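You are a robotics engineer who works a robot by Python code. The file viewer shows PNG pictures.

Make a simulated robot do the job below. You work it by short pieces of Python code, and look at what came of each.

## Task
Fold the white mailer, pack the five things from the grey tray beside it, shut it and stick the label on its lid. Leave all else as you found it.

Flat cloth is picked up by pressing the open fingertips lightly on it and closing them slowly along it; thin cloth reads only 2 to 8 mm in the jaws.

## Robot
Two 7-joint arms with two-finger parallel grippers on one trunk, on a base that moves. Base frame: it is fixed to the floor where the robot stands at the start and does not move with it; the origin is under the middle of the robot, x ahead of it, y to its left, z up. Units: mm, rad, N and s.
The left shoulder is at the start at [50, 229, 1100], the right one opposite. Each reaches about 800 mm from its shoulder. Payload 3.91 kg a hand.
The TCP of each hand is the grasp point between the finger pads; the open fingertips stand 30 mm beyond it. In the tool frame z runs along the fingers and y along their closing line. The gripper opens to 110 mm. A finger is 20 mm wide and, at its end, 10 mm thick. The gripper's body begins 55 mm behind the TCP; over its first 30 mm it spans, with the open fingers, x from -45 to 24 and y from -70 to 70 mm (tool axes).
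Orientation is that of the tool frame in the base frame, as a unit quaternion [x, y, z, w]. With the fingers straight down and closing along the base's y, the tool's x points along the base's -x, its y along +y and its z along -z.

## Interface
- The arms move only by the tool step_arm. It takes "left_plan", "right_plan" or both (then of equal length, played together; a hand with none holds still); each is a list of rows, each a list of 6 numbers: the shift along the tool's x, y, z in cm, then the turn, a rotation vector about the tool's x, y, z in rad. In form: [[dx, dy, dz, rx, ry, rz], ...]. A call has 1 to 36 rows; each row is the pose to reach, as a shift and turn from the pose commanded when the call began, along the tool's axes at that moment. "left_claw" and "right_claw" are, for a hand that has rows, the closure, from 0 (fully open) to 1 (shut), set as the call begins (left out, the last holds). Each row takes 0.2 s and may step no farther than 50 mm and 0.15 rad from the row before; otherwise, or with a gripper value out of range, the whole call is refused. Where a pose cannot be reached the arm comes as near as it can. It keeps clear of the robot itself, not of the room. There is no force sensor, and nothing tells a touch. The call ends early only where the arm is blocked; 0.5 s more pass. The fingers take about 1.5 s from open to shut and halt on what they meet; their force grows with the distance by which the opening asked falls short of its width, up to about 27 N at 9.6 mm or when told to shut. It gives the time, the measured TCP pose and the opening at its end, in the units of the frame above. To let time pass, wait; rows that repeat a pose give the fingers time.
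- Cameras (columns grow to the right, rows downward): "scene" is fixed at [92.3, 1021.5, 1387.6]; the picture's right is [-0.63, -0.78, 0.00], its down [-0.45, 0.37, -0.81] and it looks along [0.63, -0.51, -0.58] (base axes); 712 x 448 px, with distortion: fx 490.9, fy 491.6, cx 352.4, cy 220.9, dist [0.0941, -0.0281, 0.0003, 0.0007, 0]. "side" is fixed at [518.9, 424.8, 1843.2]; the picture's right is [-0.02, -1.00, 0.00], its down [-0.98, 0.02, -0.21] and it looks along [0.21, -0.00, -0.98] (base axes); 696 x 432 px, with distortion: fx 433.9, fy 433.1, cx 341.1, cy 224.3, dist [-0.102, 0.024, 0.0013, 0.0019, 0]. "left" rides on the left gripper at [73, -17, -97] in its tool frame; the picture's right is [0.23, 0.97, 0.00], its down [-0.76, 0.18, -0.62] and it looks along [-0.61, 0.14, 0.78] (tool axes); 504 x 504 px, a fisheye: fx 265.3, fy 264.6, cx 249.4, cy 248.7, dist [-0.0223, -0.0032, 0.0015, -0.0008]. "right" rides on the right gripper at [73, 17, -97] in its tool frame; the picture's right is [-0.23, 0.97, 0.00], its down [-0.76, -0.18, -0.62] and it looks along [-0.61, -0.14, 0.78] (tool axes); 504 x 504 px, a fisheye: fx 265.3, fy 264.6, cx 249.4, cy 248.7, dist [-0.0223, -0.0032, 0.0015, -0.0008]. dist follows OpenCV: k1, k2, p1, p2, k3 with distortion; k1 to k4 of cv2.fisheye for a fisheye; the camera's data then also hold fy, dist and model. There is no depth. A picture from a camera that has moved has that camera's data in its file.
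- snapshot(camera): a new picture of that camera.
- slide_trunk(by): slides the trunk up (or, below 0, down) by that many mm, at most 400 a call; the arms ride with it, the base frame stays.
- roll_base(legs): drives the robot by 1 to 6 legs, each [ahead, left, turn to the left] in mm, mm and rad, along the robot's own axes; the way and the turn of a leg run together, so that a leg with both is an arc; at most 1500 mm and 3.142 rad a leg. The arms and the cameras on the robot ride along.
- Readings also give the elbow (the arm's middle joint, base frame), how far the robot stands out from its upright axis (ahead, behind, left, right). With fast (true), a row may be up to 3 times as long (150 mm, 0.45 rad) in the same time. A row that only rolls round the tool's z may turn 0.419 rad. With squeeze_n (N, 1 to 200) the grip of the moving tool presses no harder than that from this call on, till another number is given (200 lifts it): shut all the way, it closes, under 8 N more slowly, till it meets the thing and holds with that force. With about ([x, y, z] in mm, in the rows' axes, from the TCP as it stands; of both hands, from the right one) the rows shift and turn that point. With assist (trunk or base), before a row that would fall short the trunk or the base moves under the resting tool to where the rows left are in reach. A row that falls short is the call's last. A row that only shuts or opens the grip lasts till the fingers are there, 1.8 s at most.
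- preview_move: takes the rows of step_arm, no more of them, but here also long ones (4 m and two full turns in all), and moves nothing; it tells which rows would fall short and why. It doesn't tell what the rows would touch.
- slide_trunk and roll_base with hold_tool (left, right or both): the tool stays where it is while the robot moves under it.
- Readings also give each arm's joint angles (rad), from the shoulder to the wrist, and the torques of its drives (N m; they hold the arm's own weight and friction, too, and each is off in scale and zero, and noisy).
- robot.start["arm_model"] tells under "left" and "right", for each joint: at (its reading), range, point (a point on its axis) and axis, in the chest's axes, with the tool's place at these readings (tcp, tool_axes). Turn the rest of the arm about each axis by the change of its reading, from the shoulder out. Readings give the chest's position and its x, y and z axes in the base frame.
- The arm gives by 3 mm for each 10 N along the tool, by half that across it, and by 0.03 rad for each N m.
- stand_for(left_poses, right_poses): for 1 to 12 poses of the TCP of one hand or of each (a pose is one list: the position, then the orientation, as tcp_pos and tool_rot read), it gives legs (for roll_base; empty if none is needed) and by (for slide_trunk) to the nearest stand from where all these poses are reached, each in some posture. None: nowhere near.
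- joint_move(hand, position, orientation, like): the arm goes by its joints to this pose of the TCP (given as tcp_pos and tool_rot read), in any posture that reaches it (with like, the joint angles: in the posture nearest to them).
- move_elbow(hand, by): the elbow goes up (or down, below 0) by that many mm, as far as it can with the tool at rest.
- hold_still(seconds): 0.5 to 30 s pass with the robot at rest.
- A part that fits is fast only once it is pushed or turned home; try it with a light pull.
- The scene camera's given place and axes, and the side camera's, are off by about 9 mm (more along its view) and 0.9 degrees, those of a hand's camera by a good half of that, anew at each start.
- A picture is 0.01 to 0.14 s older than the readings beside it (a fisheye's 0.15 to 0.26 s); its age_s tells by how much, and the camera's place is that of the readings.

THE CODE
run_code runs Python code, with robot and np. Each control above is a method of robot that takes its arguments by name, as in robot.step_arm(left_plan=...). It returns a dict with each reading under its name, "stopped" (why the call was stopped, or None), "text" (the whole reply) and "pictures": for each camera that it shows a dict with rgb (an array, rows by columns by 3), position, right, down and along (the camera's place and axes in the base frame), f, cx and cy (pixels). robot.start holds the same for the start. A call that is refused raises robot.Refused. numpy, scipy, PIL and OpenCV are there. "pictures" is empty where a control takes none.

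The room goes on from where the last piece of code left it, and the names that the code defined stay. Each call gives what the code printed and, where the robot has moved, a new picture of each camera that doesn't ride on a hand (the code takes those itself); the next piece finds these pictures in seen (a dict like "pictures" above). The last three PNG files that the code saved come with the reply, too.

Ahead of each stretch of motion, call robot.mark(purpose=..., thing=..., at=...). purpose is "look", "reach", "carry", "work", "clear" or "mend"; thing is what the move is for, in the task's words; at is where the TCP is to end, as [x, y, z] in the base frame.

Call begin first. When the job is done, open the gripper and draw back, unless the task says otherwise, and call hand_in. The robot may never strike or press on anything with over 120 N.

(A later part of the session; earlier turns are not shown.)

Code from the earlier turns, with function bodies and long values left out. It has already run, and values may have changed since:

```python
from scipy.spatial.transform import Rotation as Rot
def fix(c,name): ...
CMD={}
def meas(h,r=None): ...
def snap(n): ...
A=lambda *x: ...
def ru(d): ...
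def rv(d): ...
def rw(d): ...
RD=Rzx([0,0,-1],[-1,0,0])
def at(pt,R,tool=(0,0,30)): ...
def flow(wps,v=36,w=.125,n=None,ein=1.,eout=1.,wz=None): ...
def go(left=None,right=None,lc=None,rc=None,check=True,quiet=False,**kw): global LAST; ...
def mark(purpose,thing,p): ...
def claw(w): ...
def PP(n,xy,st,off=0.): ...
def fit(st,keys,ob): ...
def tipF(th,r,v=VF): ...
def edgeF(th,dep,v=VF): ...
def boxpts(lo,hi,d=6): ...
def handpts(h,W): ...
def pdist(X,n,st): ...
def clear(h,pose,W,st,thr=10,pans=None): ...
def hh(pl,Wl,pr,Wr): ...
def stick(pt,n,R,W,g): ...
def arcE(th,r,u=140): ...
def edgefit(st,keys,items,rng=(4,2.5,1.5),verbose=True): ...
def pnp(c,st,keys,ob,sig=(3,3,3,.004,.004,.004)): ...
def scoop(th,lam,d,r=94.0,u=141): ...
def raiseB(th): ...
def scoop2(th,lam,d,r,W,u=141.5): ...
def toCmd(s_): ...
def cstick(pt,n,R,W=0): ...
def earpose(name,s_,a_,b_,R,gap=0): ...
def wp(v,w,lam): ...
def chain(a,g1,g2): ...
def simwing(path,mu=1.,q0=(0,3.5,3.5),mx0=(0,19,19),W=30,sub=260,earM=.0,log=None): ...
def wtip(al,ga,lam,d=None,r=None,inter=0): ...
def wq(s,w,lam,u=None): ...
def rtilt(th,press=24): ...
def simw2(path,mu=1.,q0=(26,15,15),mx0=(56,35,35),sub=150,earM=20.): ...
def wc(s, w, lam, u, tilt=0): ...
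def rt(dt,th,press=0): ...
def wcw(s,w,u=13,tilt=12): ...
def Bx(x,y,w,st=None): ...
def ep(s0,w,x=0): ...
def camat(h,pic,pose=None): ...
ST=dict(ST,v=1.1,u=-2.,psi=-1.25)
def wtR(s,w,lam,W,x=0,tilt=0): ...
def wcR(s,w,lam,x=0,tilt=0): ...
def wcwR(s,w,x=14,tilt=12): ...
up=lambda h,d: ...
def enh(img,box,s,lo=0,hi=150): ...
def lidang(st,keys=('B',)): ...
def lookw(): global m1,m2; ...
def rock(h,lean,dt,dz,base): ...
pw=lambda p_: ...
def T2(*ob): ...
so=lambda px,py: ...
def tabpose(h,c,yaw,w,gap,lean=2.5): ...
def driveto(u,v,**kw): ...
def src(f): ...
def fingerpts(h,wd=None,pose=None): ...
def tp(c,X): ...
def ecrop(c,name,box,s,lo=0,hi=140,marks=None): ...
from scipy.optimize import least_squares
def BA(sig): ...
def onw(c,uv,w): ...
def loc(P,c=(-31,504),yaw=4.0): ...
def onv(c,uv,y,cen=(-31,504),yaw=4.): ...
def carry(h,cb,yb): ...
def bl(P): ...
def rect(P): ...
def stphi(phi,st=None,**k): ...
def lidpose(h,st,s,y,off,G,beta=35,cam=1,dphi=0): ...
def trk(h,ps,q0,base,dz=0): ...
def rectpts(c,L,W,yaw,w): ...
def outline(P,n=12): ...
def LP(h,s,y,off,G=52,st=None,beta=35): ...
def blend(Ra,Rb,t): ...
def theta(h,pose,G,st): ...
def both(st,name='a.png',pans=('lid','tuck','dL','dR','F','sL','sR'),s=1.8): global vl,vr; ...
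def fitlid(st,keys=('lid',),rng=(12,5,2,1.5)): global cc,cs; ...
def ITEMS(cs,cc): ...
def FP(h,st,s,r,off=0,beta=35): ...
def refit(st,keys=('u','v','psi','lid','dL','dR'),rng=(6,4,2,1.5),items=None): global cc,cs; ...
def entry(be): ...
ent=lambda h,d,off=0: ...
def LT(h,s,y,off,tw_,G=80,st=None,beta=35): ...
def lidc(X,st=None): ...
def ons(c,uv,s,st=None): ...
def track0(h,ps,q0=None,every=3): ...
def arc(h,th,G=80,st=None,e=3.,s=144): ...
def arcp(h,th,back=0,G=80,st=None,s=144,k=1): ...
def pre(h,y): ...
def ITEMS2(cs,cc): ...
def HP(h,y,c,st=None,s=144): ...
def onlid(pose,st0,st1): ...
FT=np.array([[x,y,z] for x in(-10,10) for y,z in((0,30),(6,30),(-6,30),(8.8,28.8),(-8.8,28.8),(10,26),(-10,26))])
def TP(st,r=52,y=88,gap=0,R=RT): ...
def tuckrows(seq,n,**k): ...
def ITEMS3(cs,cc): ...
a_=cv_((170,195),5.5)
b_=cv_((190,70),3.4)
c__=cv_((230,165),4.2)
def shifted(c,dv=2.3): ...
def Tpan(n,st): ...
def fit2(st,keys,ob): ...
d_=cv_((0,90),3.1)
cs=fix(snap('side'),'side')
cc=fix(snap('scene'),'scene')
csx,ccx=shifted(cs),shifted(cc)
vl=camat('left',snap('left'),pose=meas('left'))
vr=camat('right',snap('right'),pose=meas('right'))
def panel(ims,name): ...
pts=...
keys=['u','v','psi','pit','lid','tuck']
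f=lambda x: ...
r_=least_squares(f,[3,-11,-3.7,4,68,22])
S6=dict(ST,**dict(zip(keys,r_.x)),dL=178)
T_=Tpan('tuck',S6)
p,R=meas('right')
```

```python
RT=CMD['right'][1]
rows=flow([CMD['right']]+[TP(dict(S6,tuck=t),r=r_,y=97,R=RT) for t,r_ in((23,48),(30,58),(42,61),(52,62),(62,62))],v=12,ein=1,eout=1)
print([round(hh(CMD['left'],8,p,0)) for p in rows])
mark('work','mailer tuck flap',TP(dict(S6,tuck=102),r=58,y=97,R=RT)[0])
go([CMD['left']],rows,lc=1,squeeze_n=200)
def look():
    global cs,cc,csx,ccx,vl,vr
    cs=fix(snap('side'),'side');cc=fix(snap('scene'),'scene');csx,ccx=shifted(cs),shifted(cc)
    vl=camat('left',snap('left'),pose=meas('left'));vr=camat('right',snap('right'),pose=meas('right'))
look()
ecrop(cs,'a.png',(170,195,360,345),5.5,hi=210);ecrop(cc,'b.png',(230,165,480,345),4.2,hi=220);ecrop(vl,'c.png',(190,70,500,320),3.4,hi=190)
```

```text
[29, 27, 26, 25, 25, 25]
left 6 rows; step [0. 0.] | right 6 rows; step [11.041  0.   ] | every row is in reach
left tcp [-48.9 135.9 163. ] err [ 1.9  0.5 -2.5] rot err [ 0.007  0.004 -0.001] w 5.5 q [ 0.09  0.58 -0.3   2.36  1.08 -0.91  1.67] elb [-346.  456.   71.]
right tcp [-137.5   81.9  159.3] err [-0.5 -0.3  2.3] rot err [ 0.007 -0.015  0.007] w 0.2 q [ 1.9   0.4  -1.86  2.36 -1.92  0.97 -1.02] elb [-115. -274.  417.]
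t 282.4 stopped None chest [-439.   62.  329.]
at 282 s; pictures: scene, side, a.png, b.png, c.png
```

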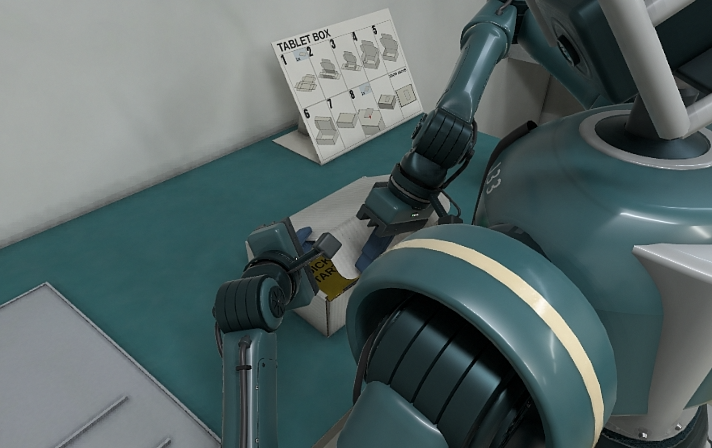

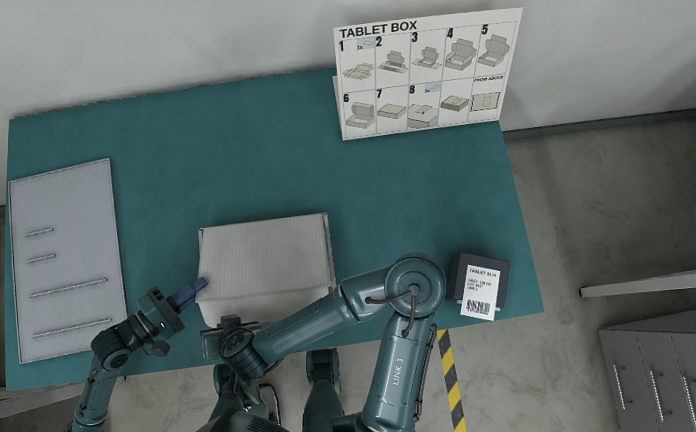

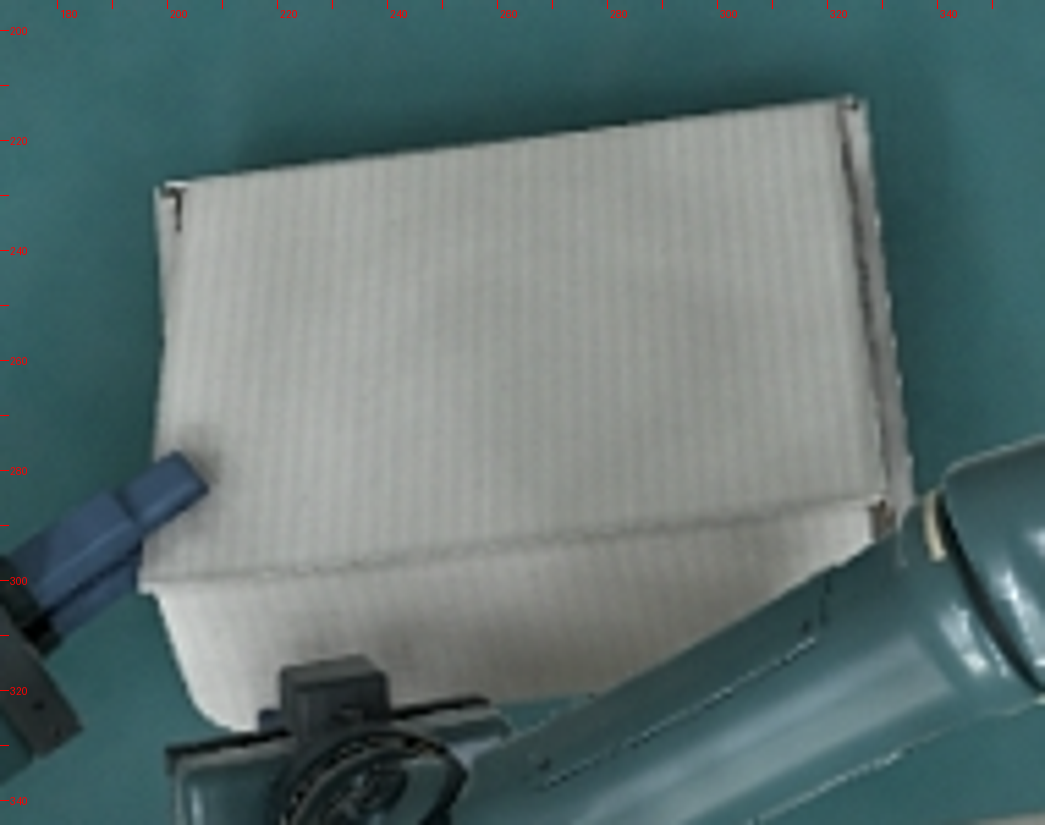

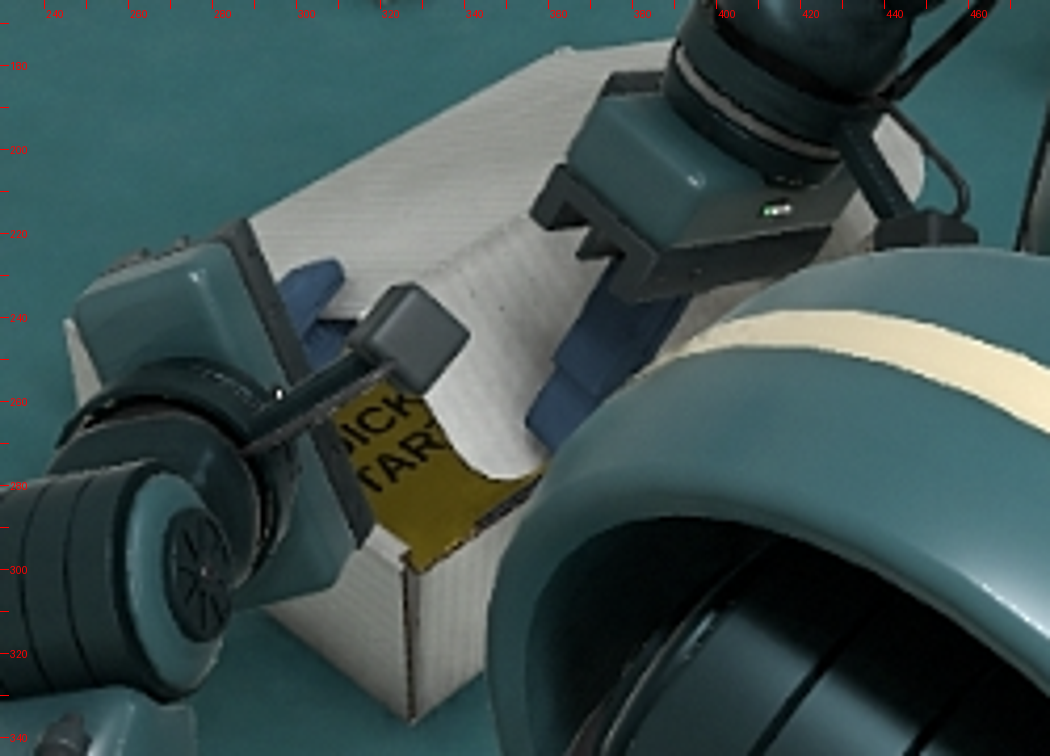

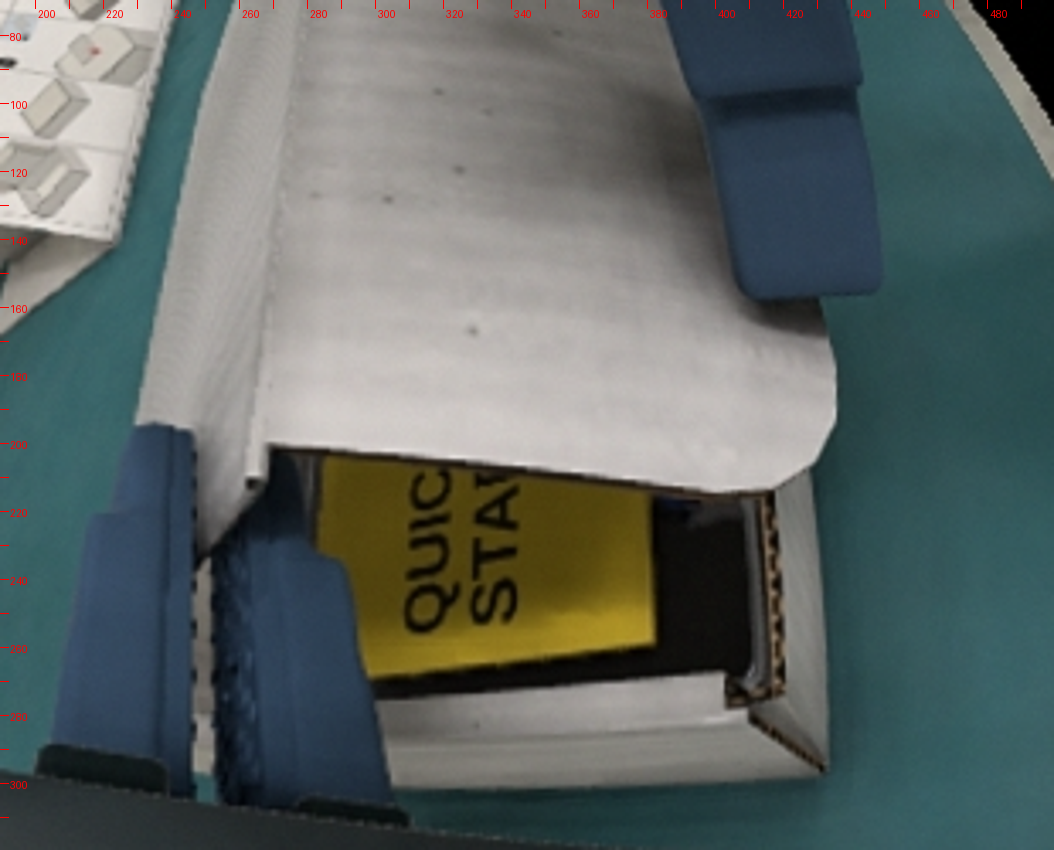

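```python
ob=[(csx,'oL',(100,233),a_(157,187),-1.3),(csx,'oR',(100,-233),a_(866,100),-1.3),(csx,'lid',(376.5,138),a_(138,588),-1),(csx,'lid',(376.5,-138),a_(884,502),-1),
(vl,'lid',(376.5,138),b_(260,484),-1),(vl,'tuck',(438,132.5),b_(745,492),-1),(vl,'tuck',(455,115),b_(836,415),-1),(vl,'oL',(-100,148.3),b_(826,772),-1.3),(vl,'oL',(-100,233),b_(748,714),-1.3),
(ccx,'oL',(-100,148.3),c__(412,721),-1.3),(ccx,'oL',(-100,233),c__(407,554),-1.3),(ccx,'oL',(100,233),c__(65,321),-1.3)]
S7=fit2(dict(ST,lid=65,tuck=70,pit=0),['u','v','psi','lid','tuck','pit'],ob)
print('phi',180-S7['B']-S7['lid'])
print('lid FL',T2((vl,b_(260,484)),(csx,a_(138,588))),'tuck438',T2((vl,b_(745,492)),(csx,a_(192,700))),'model',PP('lid',(376.5,138),S7,-1).round(1),PP('tuck',(438,132.5),S7,-1).round(1))
p,R=meas('left');print('left tip centre',lidc(p+R@A(0,0,30),S7).round(1),'rot mismatch',Rot.from_matrix(R@LP('left',150,120,0,0,S7)[1].T).as_rotvec(degrees=True).round(1))
T_=Tpan('tuck',S7);p,R=meas('right');print('right tip',(((p+FT@R.T)-T_[:3,3])@T_[:3,:3]-A(376.5,0,0)).round(1)[[0,2,7,9]])
both(dict(S7,dL=178))
```

```text
{'u': -3.5, 'v': -9.0, 'psi': -1.2, 'lid': 64.9, 'tuck': 72.6, 'pit': -0.2} res mm [[0.2, 1.0], [-0.3, 0.1], [2.1, 0.2], [0.2, -2.0], [-1.2, 0.6], [1.0, 2.3], [0.2, -0.6], [1.0, 1.3], [-1.0, 0.5], [0.8, -0.3], [-0.6, 1.8], [1.8, -2.4]]
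phi 26.799999999999997
lid FL (array([-71.7, 131.2, 173.9]), [array([-2.8,  2.6]), array([0.6, 0.4])]) tuck438 (array([-114.6,  127. ,  136.2]), [array([-3.9,  1.9]), array([0.4, 0.8])]) model [-71.2 130.4 173.5] [-115.5  125.9  129.4]
left tip centre [151.8 119.6  -1. ] rot mismatch [0.5 2.2 0.8]
right tip [[ 60.3  99.9  -8.2]
 [ 61.9  94.5  -6.2]
 [ 77.3 101.  -18.8]
 [ 78.8  95.5 -16.8]]
at 282 s; pictures: a.png
```

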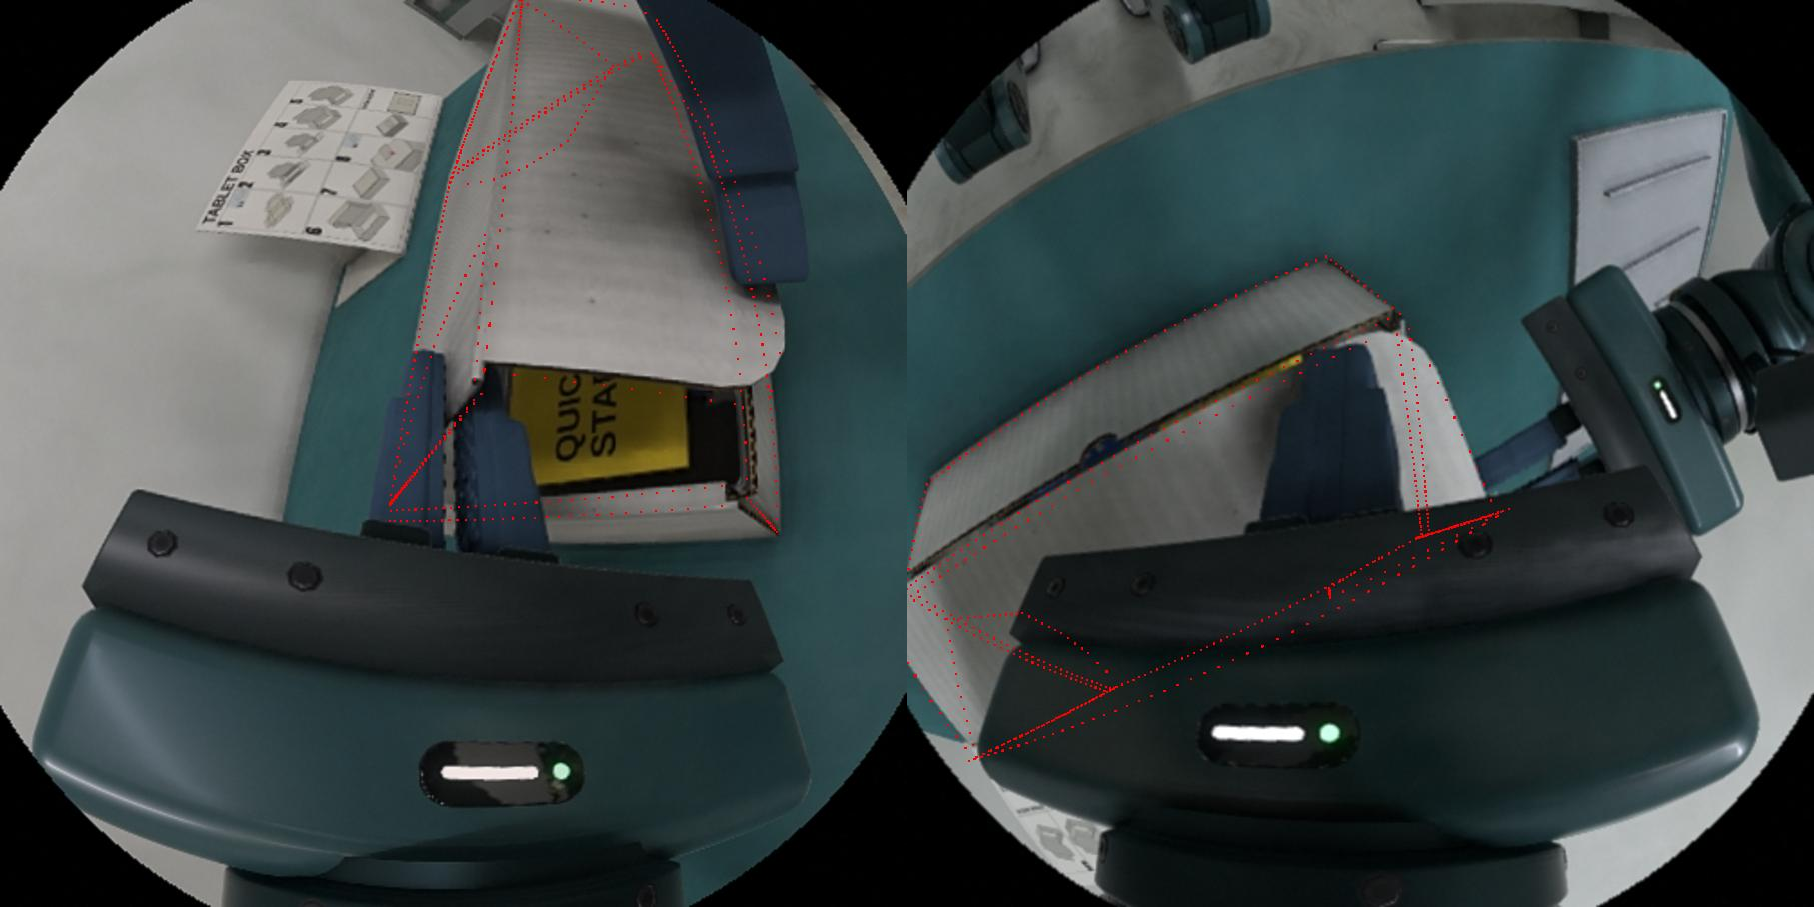

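```python
ST.update(u=-3.5,v=-9,psi=-1.2,lid=64.9,tuck=71,dL=178,pit=0)
H1=CMD['left'];SH1=dict(ST)
seq2=[(26.8,79,66),(26.8,88,61),(26.8,96,57),(26.5,102,54),(24.3,102.5,53),(22,102,51),(20,101,48),(19,100,45)]
SS=[stphi(p,tuck=t) for p,t,_ in seq2]
tl=[onlid(H1,SH1,s) for s in SS];tr=[TP(s,r=q[2],y=97,R=RT) for s,q in zip(SS,seq2)]
for a,b,s in zip(tl,tr,SS): print(b[0].round(),clear('right',b,0,s,thr=9,pans=['F','lid','sL']),'|',clear('left',a,6,s,thr=9,pans=['tuck','sL','oL','F']),round(hh(a,6,b,0)),bl(PP('tuck',(455,0),s)))
print(bl(PP('F',(-181.5,0),ST)))
go(tl[:4],tr[:4])
both(SS[3])
```

```text
[-128.   78.  153.]  |  28 [-119.8    0.   110.7]
[-119.   78.  151.]  |  30 [-109.5   -0.   103.9]
[-111.   78.  150.]  |  34 [-99.6  -0.   99.3]
[-105.   78.  149.]  |  37 [-91.8  -0.   95.8]
[-106.   78.  142.]  |  39 [-91.4   0.   88.3]
[-107.   78.  136.]  |  40 [-92.    0.   80.6]
[-108.   78.  133.]  |  40 [-93.1  -0.   74.1]
[-109.   78.  132.]  |  38 [-94.2  -0.   70.9]
[-104.8    0.    84.1]
left 4 rows; step [0.899 0.005] | right 4 rows; step [10.433  0.   ] | every row is in reach
left tcp [-48.6 134.3 165.4] err [ 2.6 -1.1  0.7] rot err [ 0.007  0.005 -0.001] w 5.4 q [ 0.09  0.57 -0.3   2.36  1.07 -0.91  1.68] elb [-345.  451.   67.]
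right tcp [-108.3   76.6  147.4] err [-3.3 -1.4 -1.5] rot err [ 0.004 -0.001  0.009] w 0.2 q [ 1.87  0.44 -1.89  2.28 -1.88  0.92 -1.15] elb [-117. -284.  409.]
t 283.6 stopped None chest [-439.   62.  329.]
at 284 s; pictures: scene, side, a.png
```

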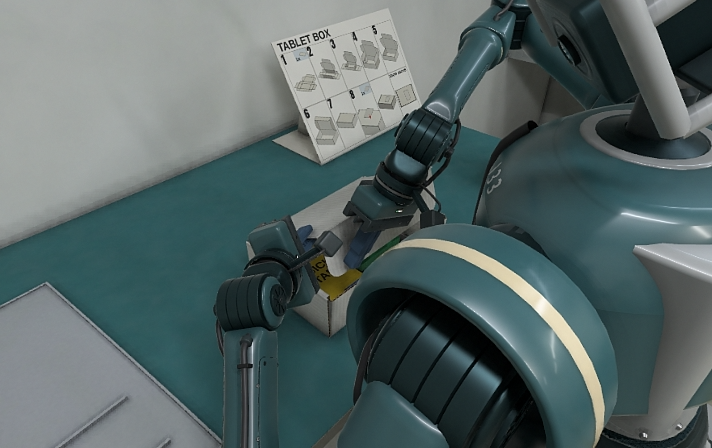

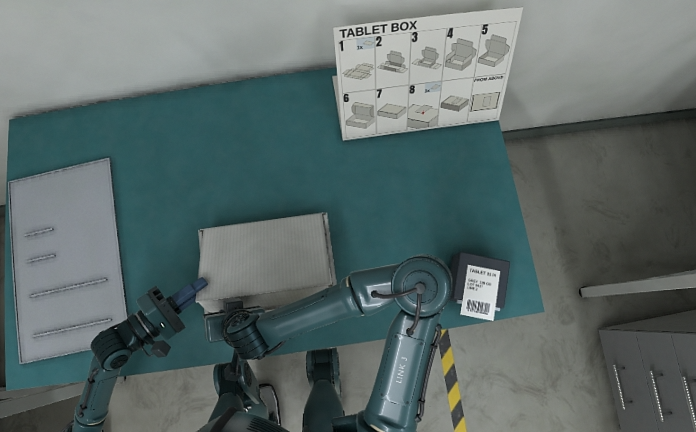

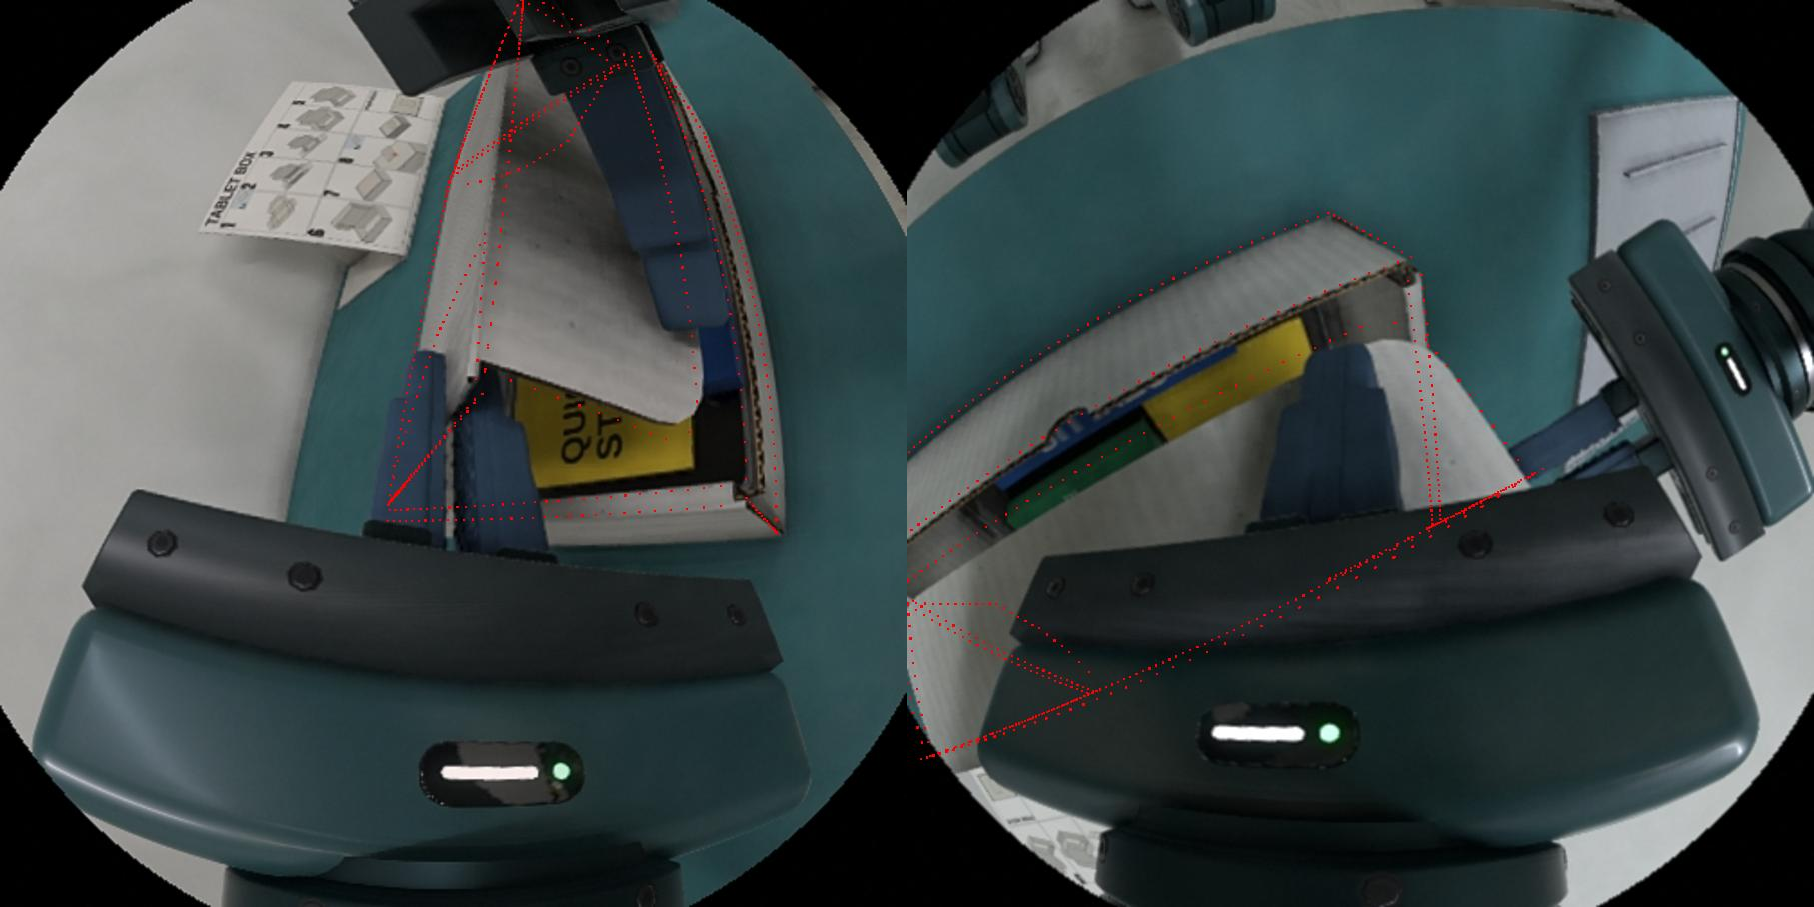

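```python
seq3=[(24.8,101.5,53),(22.3,101,52),(19.8,100,48),(17.5,99,43)]
SS=[stphi(p,tuck=t) for p,t,_ in seq3]
tl=[onlid(H1,SH1,s) for s in SS];tr=[TP(s,r=q[2],y=97,R=RT) for s,q in zip(SS,seq3)]
for a,b,s in zip(tl,tr,SS): print(b[0].round(),clear('right',b,0,s,thr=12,pans=['F','lid','sL']),'|',clear('left',a,6,s,thr=9,pans=['tuck','sL','oL','F']),round(hh(a,6,b,0)),bl(PP('tuck',(455,0),s)))
mark('work','mailer lid',tl[-1][0])
go(tl,tr)
both(SS[-1])
```

```text
[-106.   78.  144.]  |  38 [-92.7   0.   90.2]
[-108.   78.  137.]  |  39 [-93.4  -0.   81.9]
[-109.   78.  132.]  |  40 [-94.4  -0.   73.6]
[-110.   78.  129.] f-:F 11 |  37 [-95.1   0.   66. ]
left 4 rows; step [7.491 0.044] | right 4 rows; step [7.696 0.   ] | every row is in reach
left tcp [-59.7 134.5 140.6] err [ 2.  -1.1  0.7] rot err [0.005 0.003 0.   ] w 5.5 q [-0.06  0.6  -0.31  2.35  1.08 -0.69  1.42] elb [-382.  458.   68.]
right tcp [-112.1   76.8  129.1] err [-2.4 -1.3 -0.2] rot err [ 0.004 -0.005  0.01 ] w 0.2 q [ 1.82  0.43 -1.92  2.28 -1.97  0.92 -1.1 ] elb [-106. -280.  395.]
t 284.7 stopped None chest [-440.   61.  330.]
at 285 s; pictures: scene, side, a.png
```

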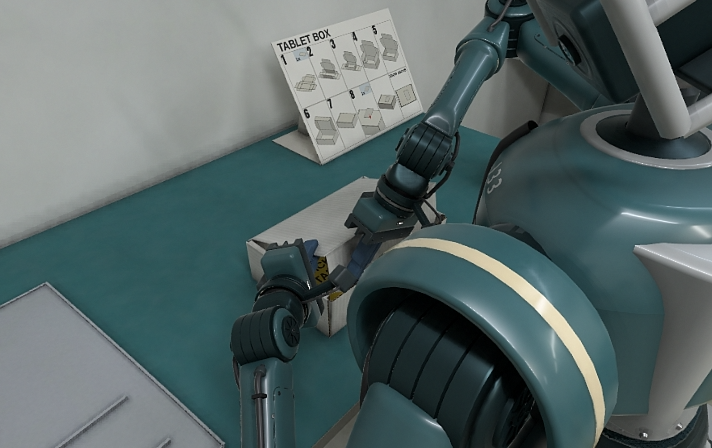

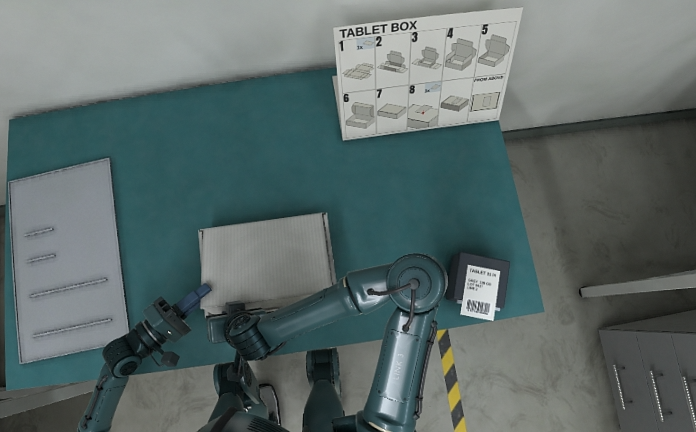

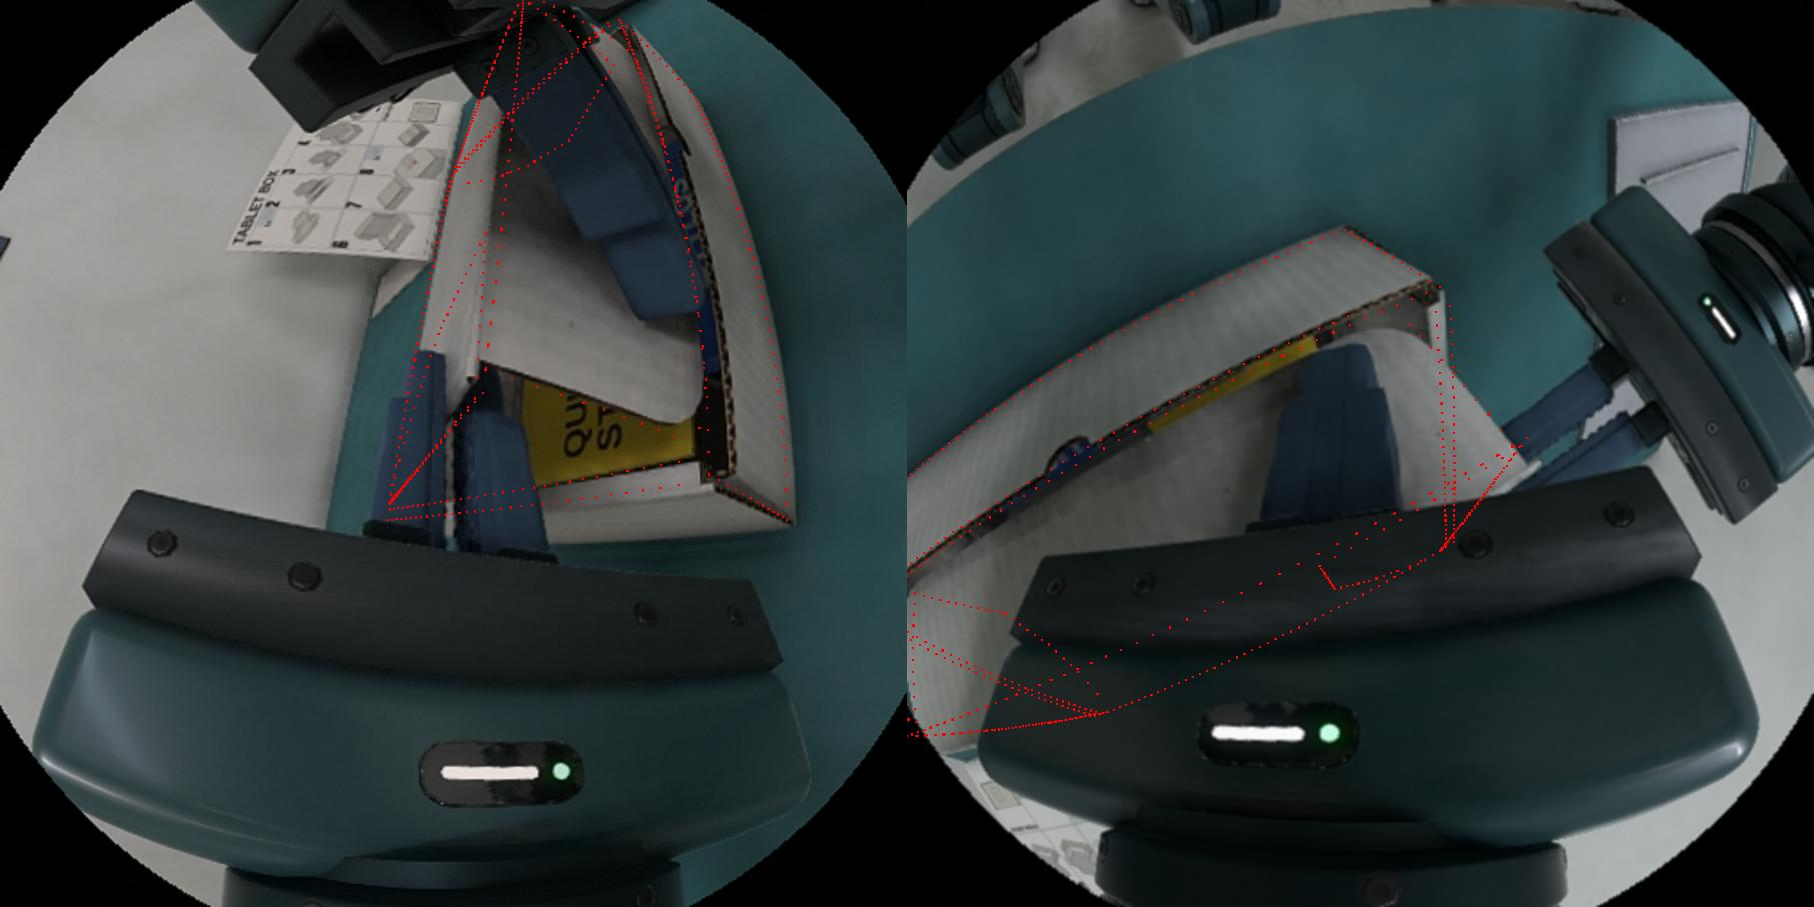

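```python
RT2=rw(ST['psi'])@ru(8)@rv(-12)@RD
def OL(st,s=174,y=0,gap=0,R=RT2):
    ez=Tpan('lid',st)[:3,2];d=((FT-A(0,0,30))@R.T@ez).max()
    return at(PP('lid',(182.5+s,y),st,-1.5-gap-d),R)
S14=stphi(14,tuck=98);tip=CMD['right'][0]+CMD['right'][1]@A(0,0,30)
pR=flow([CMD['right'],at(tip+A(-12,-4,10),RT),at(tip+A(-12,-30,52),blend(RT,RT2,.3)),OL(S14,s=186,y=25,gap=24,R=blend(RT,RT2,.8)),OL(S14,gap=4.5)],v=28,ein=1.3,eout=1.3)
pL=flow([CMD['left'],onlid(H1,SH1,S14)],n=4)
print([clear('right',p,0,stphi(17.5 if i<2 else 14.5,tuck=96),thr=9) for i,p in enumerate(pR)],clear('left',pL[-1],24,S14,thr=12,pans=['sL','oL','F','tuck']))
mark('reach','mailer lid',pR[-1][0])
go(pL,pR)
both(S14)
```

```text
['f+:tuck 6, f-:tuck 5', '', '', '', '', '', 'f-:lid 8', 'f+:lid 3, f-:lid 2'] f+:tuck 10
left 8 rows; step [3.658 0.021] | right 8 rows; step [24.789  0.07 ] | every row is in reach
left tcp [-62.6 134.5 130.5] err [ 2.1 -1.2  0.6] rot err [0.007 0.    0.004] w 5.5 q [-0.1   0.61 -0.34  2.33  1.11 -0.6   1.29] elb [-396.  463.   73.]
right tcp [-74.  -12.6 168.8] err [ 0.5 -1.   1.6] rot err [ 0.007 -0.012  0.003] w 0.2 q [ 2.01  0.59 -1.94  2.23 -1.59  1.13 -1.48] elb [-143. -325.  436.]
t 286.7 stopped None chest [-440.   61.  330.]
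at 287 s; pictures: scene, side, a.png
```

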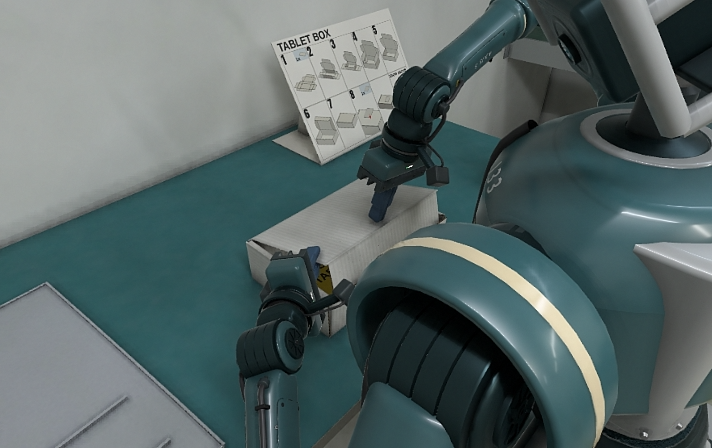

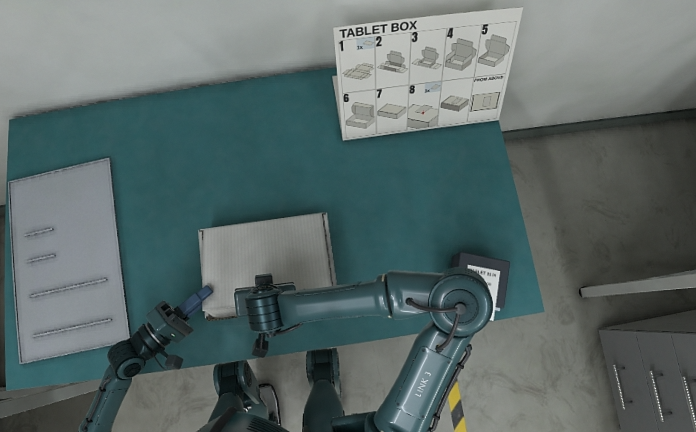

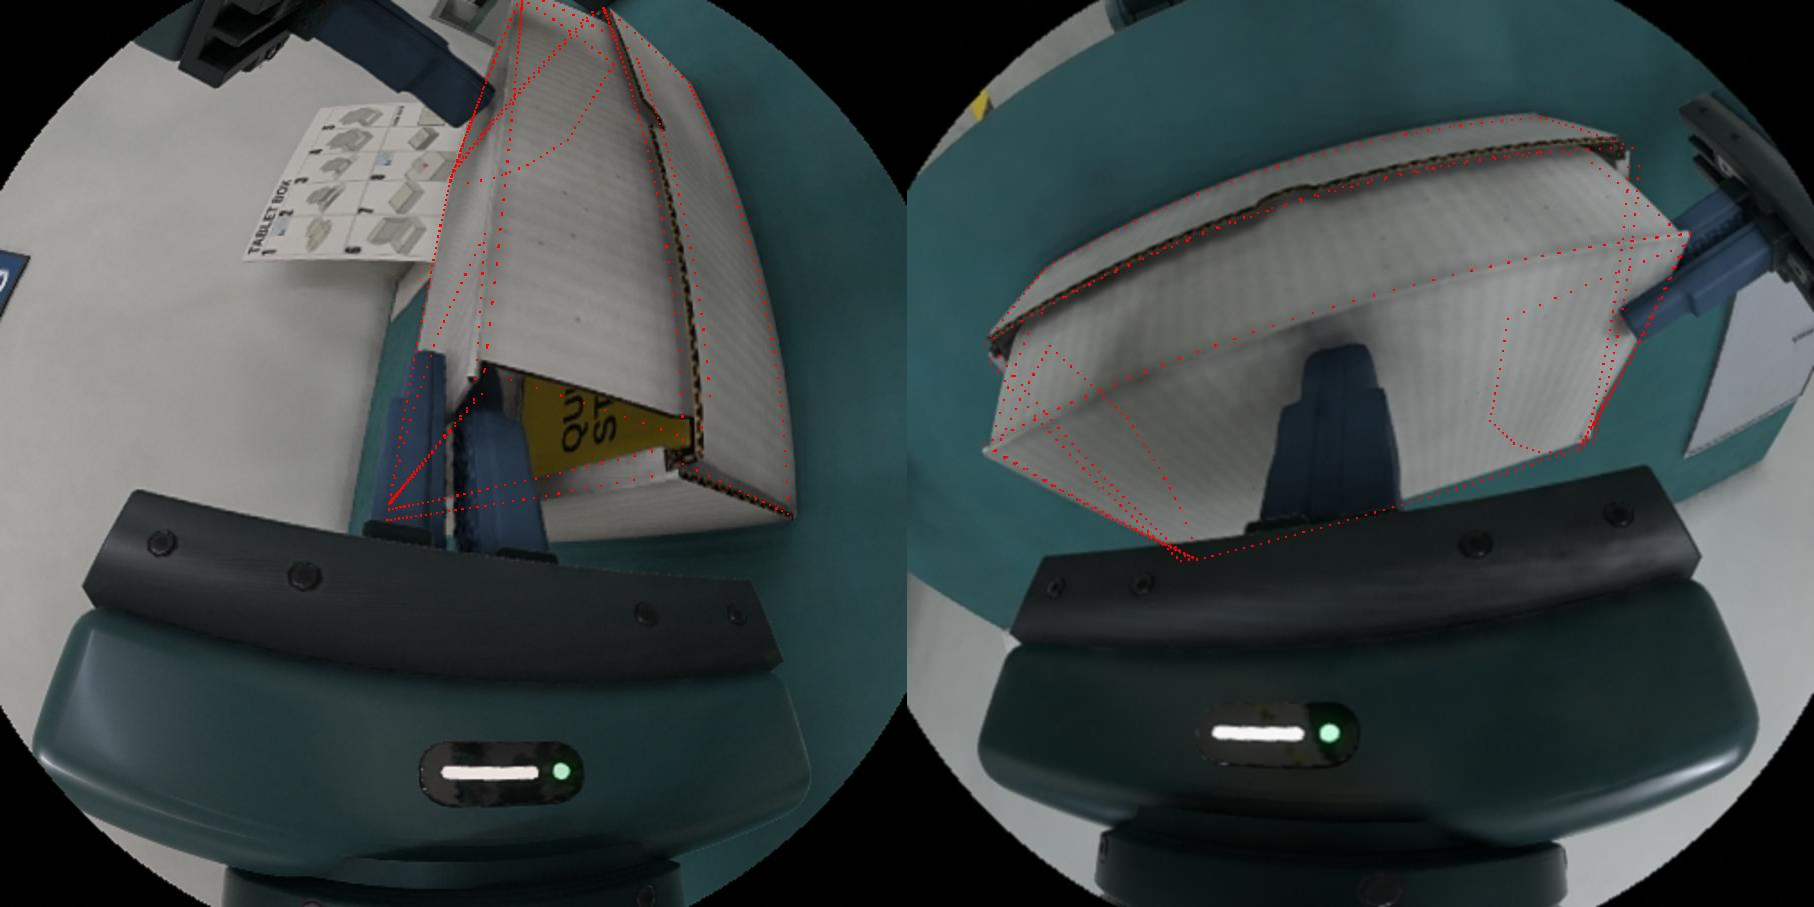

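```python
L0=CMD['left'];outL=(L0[0]-L0[1]@A(0,0,56)+A(0,0,1),L0[1])
pL=[L0]+flow([L0,outL],v=16,ein=1.2,eout=.6)
print([clear('left',p,20,S14,thr=10,pans=['sL','oL','F','tuck']) for p in pL])
mark('clear','mailer lid',outL[0])
go(pL,lc=claw(19))
both(dict(S14,dL=90))
```

```text
['f+:tuck 10', '', '', '', '', '']
left 6 rows; step [14.042  0.   ] | every row is in reach
left tcp [-96.2 182.5 139.2] err [-0.9  0.7 -0.5] rot err [ 0.002  0.007 -0.005] w 19.0 q [-0.31  0.84 -0.16  2.41  1.42 -0.47  1.12] elb [-432.  517.  125.]
right tcp [-75.1 -11.9 168. ] err [-0.6 -0.3  0.8] rot err [ 0.005 -0.014  0.004] w 0.2 q [ 2.01  0.59 -1.94  2.23 -1.59  1.13 -1.48] elb [-146. -326.  439.]
t 288.5 stopped None chest [-440.   61.  330.]
at 289 s; pictures: scene, side, a.png
```

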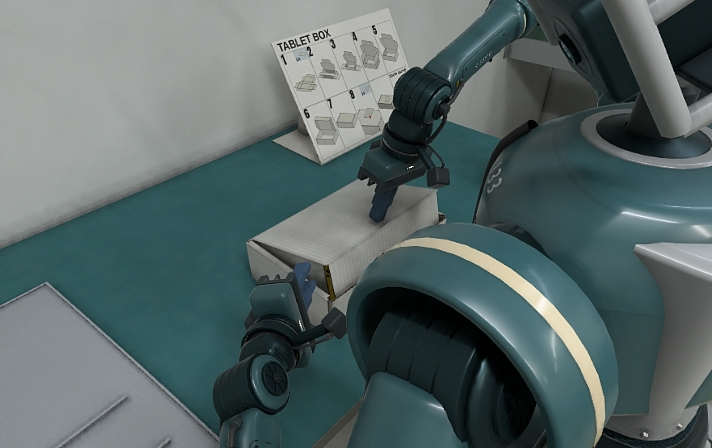

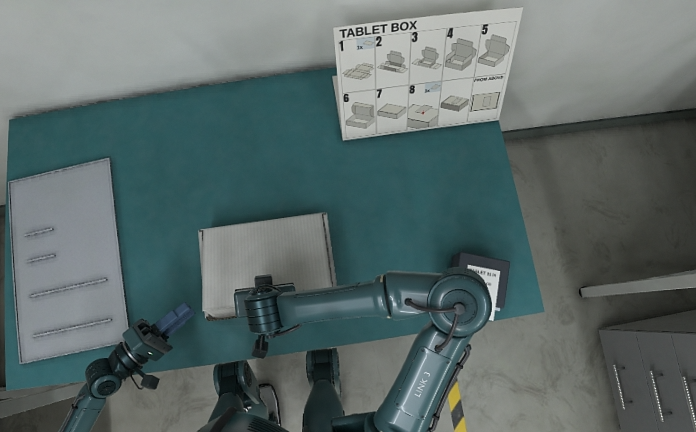

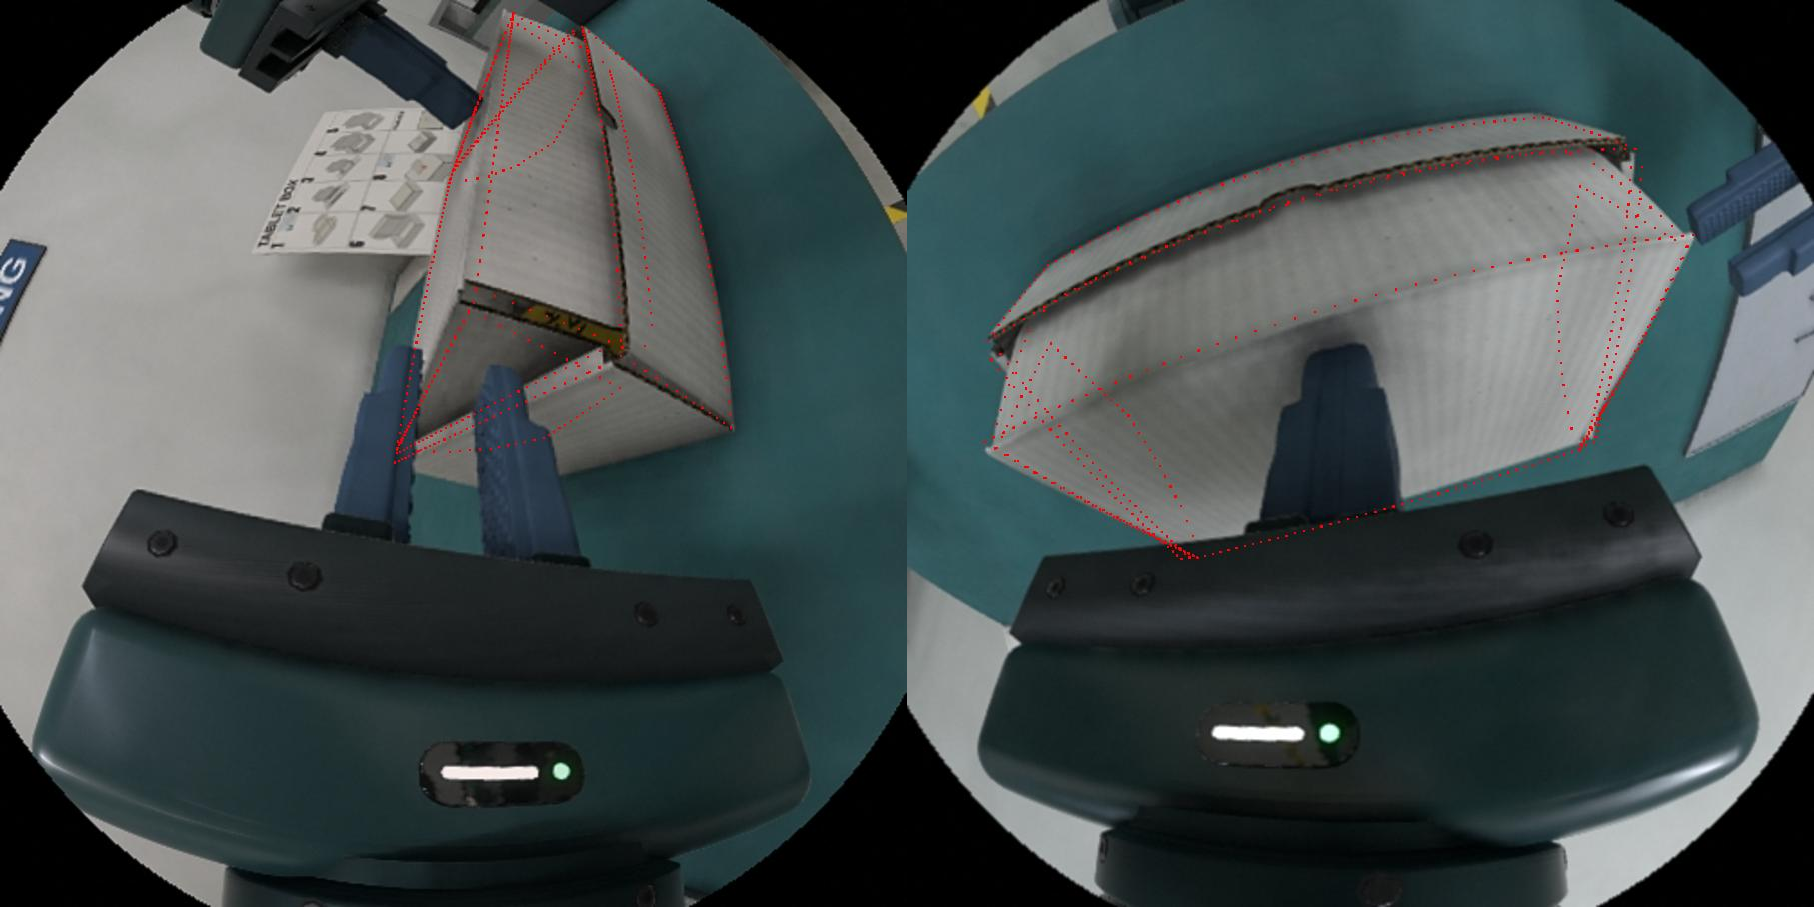

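```python
look()
ecrop(vl,'a.png',(220,130,380,260),6.5,lo=0,hi=170,marks=np.vstack([tp(vl,[PP('dL',(370-25.6*t,137+74.3*t),stphi(14.6,dL=d)) for t in np.linspace(0,1,8)]) for d in(90,105,120)]))
```

```text
at 289 s; pictures: a.png
```

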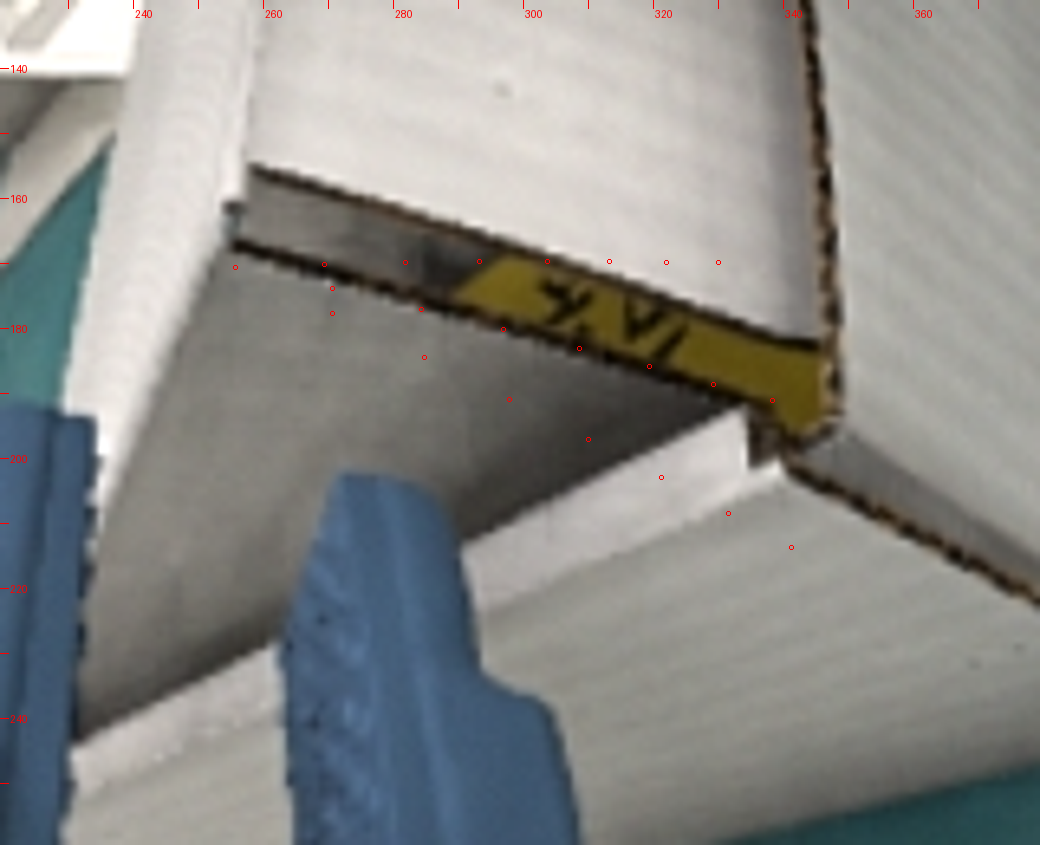

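```python
pR=[OL(stphi(p)) for p in(13.8,11,8,5,2.6,1,.1)]
mark('work','mailer lid',pR[-1][0])
go(right=pR)
both(stphi(.3,tuck=90,dL=101))
```

```text
right 7 rows; step [9.605 0.   ] | every row is in reach
left tcp [-95.9 182.2 139.1] err [-0.6  0.4 -0.6] rot err [ 0.002  0.007 -0.005] w 19.0 q [-0.31  0.84 -0.16  2.41  1.42 -0.47  1.13] elb [-436.  519.  126.]
right tcp [-81.9 -11.6 119.2] err [ 0.4 -0.2  0.2] rot err [ 0.005 -0.014  0.004] w 0.2 q [ 1.92  0.56 -2.03  2.26 -1.76  1.07 -1.38] elb [-131. -320.  414.]
t 290.3 stopped None chest [-441.   61.  330.]
at 290 s; pictures: scene, side, a.png
```

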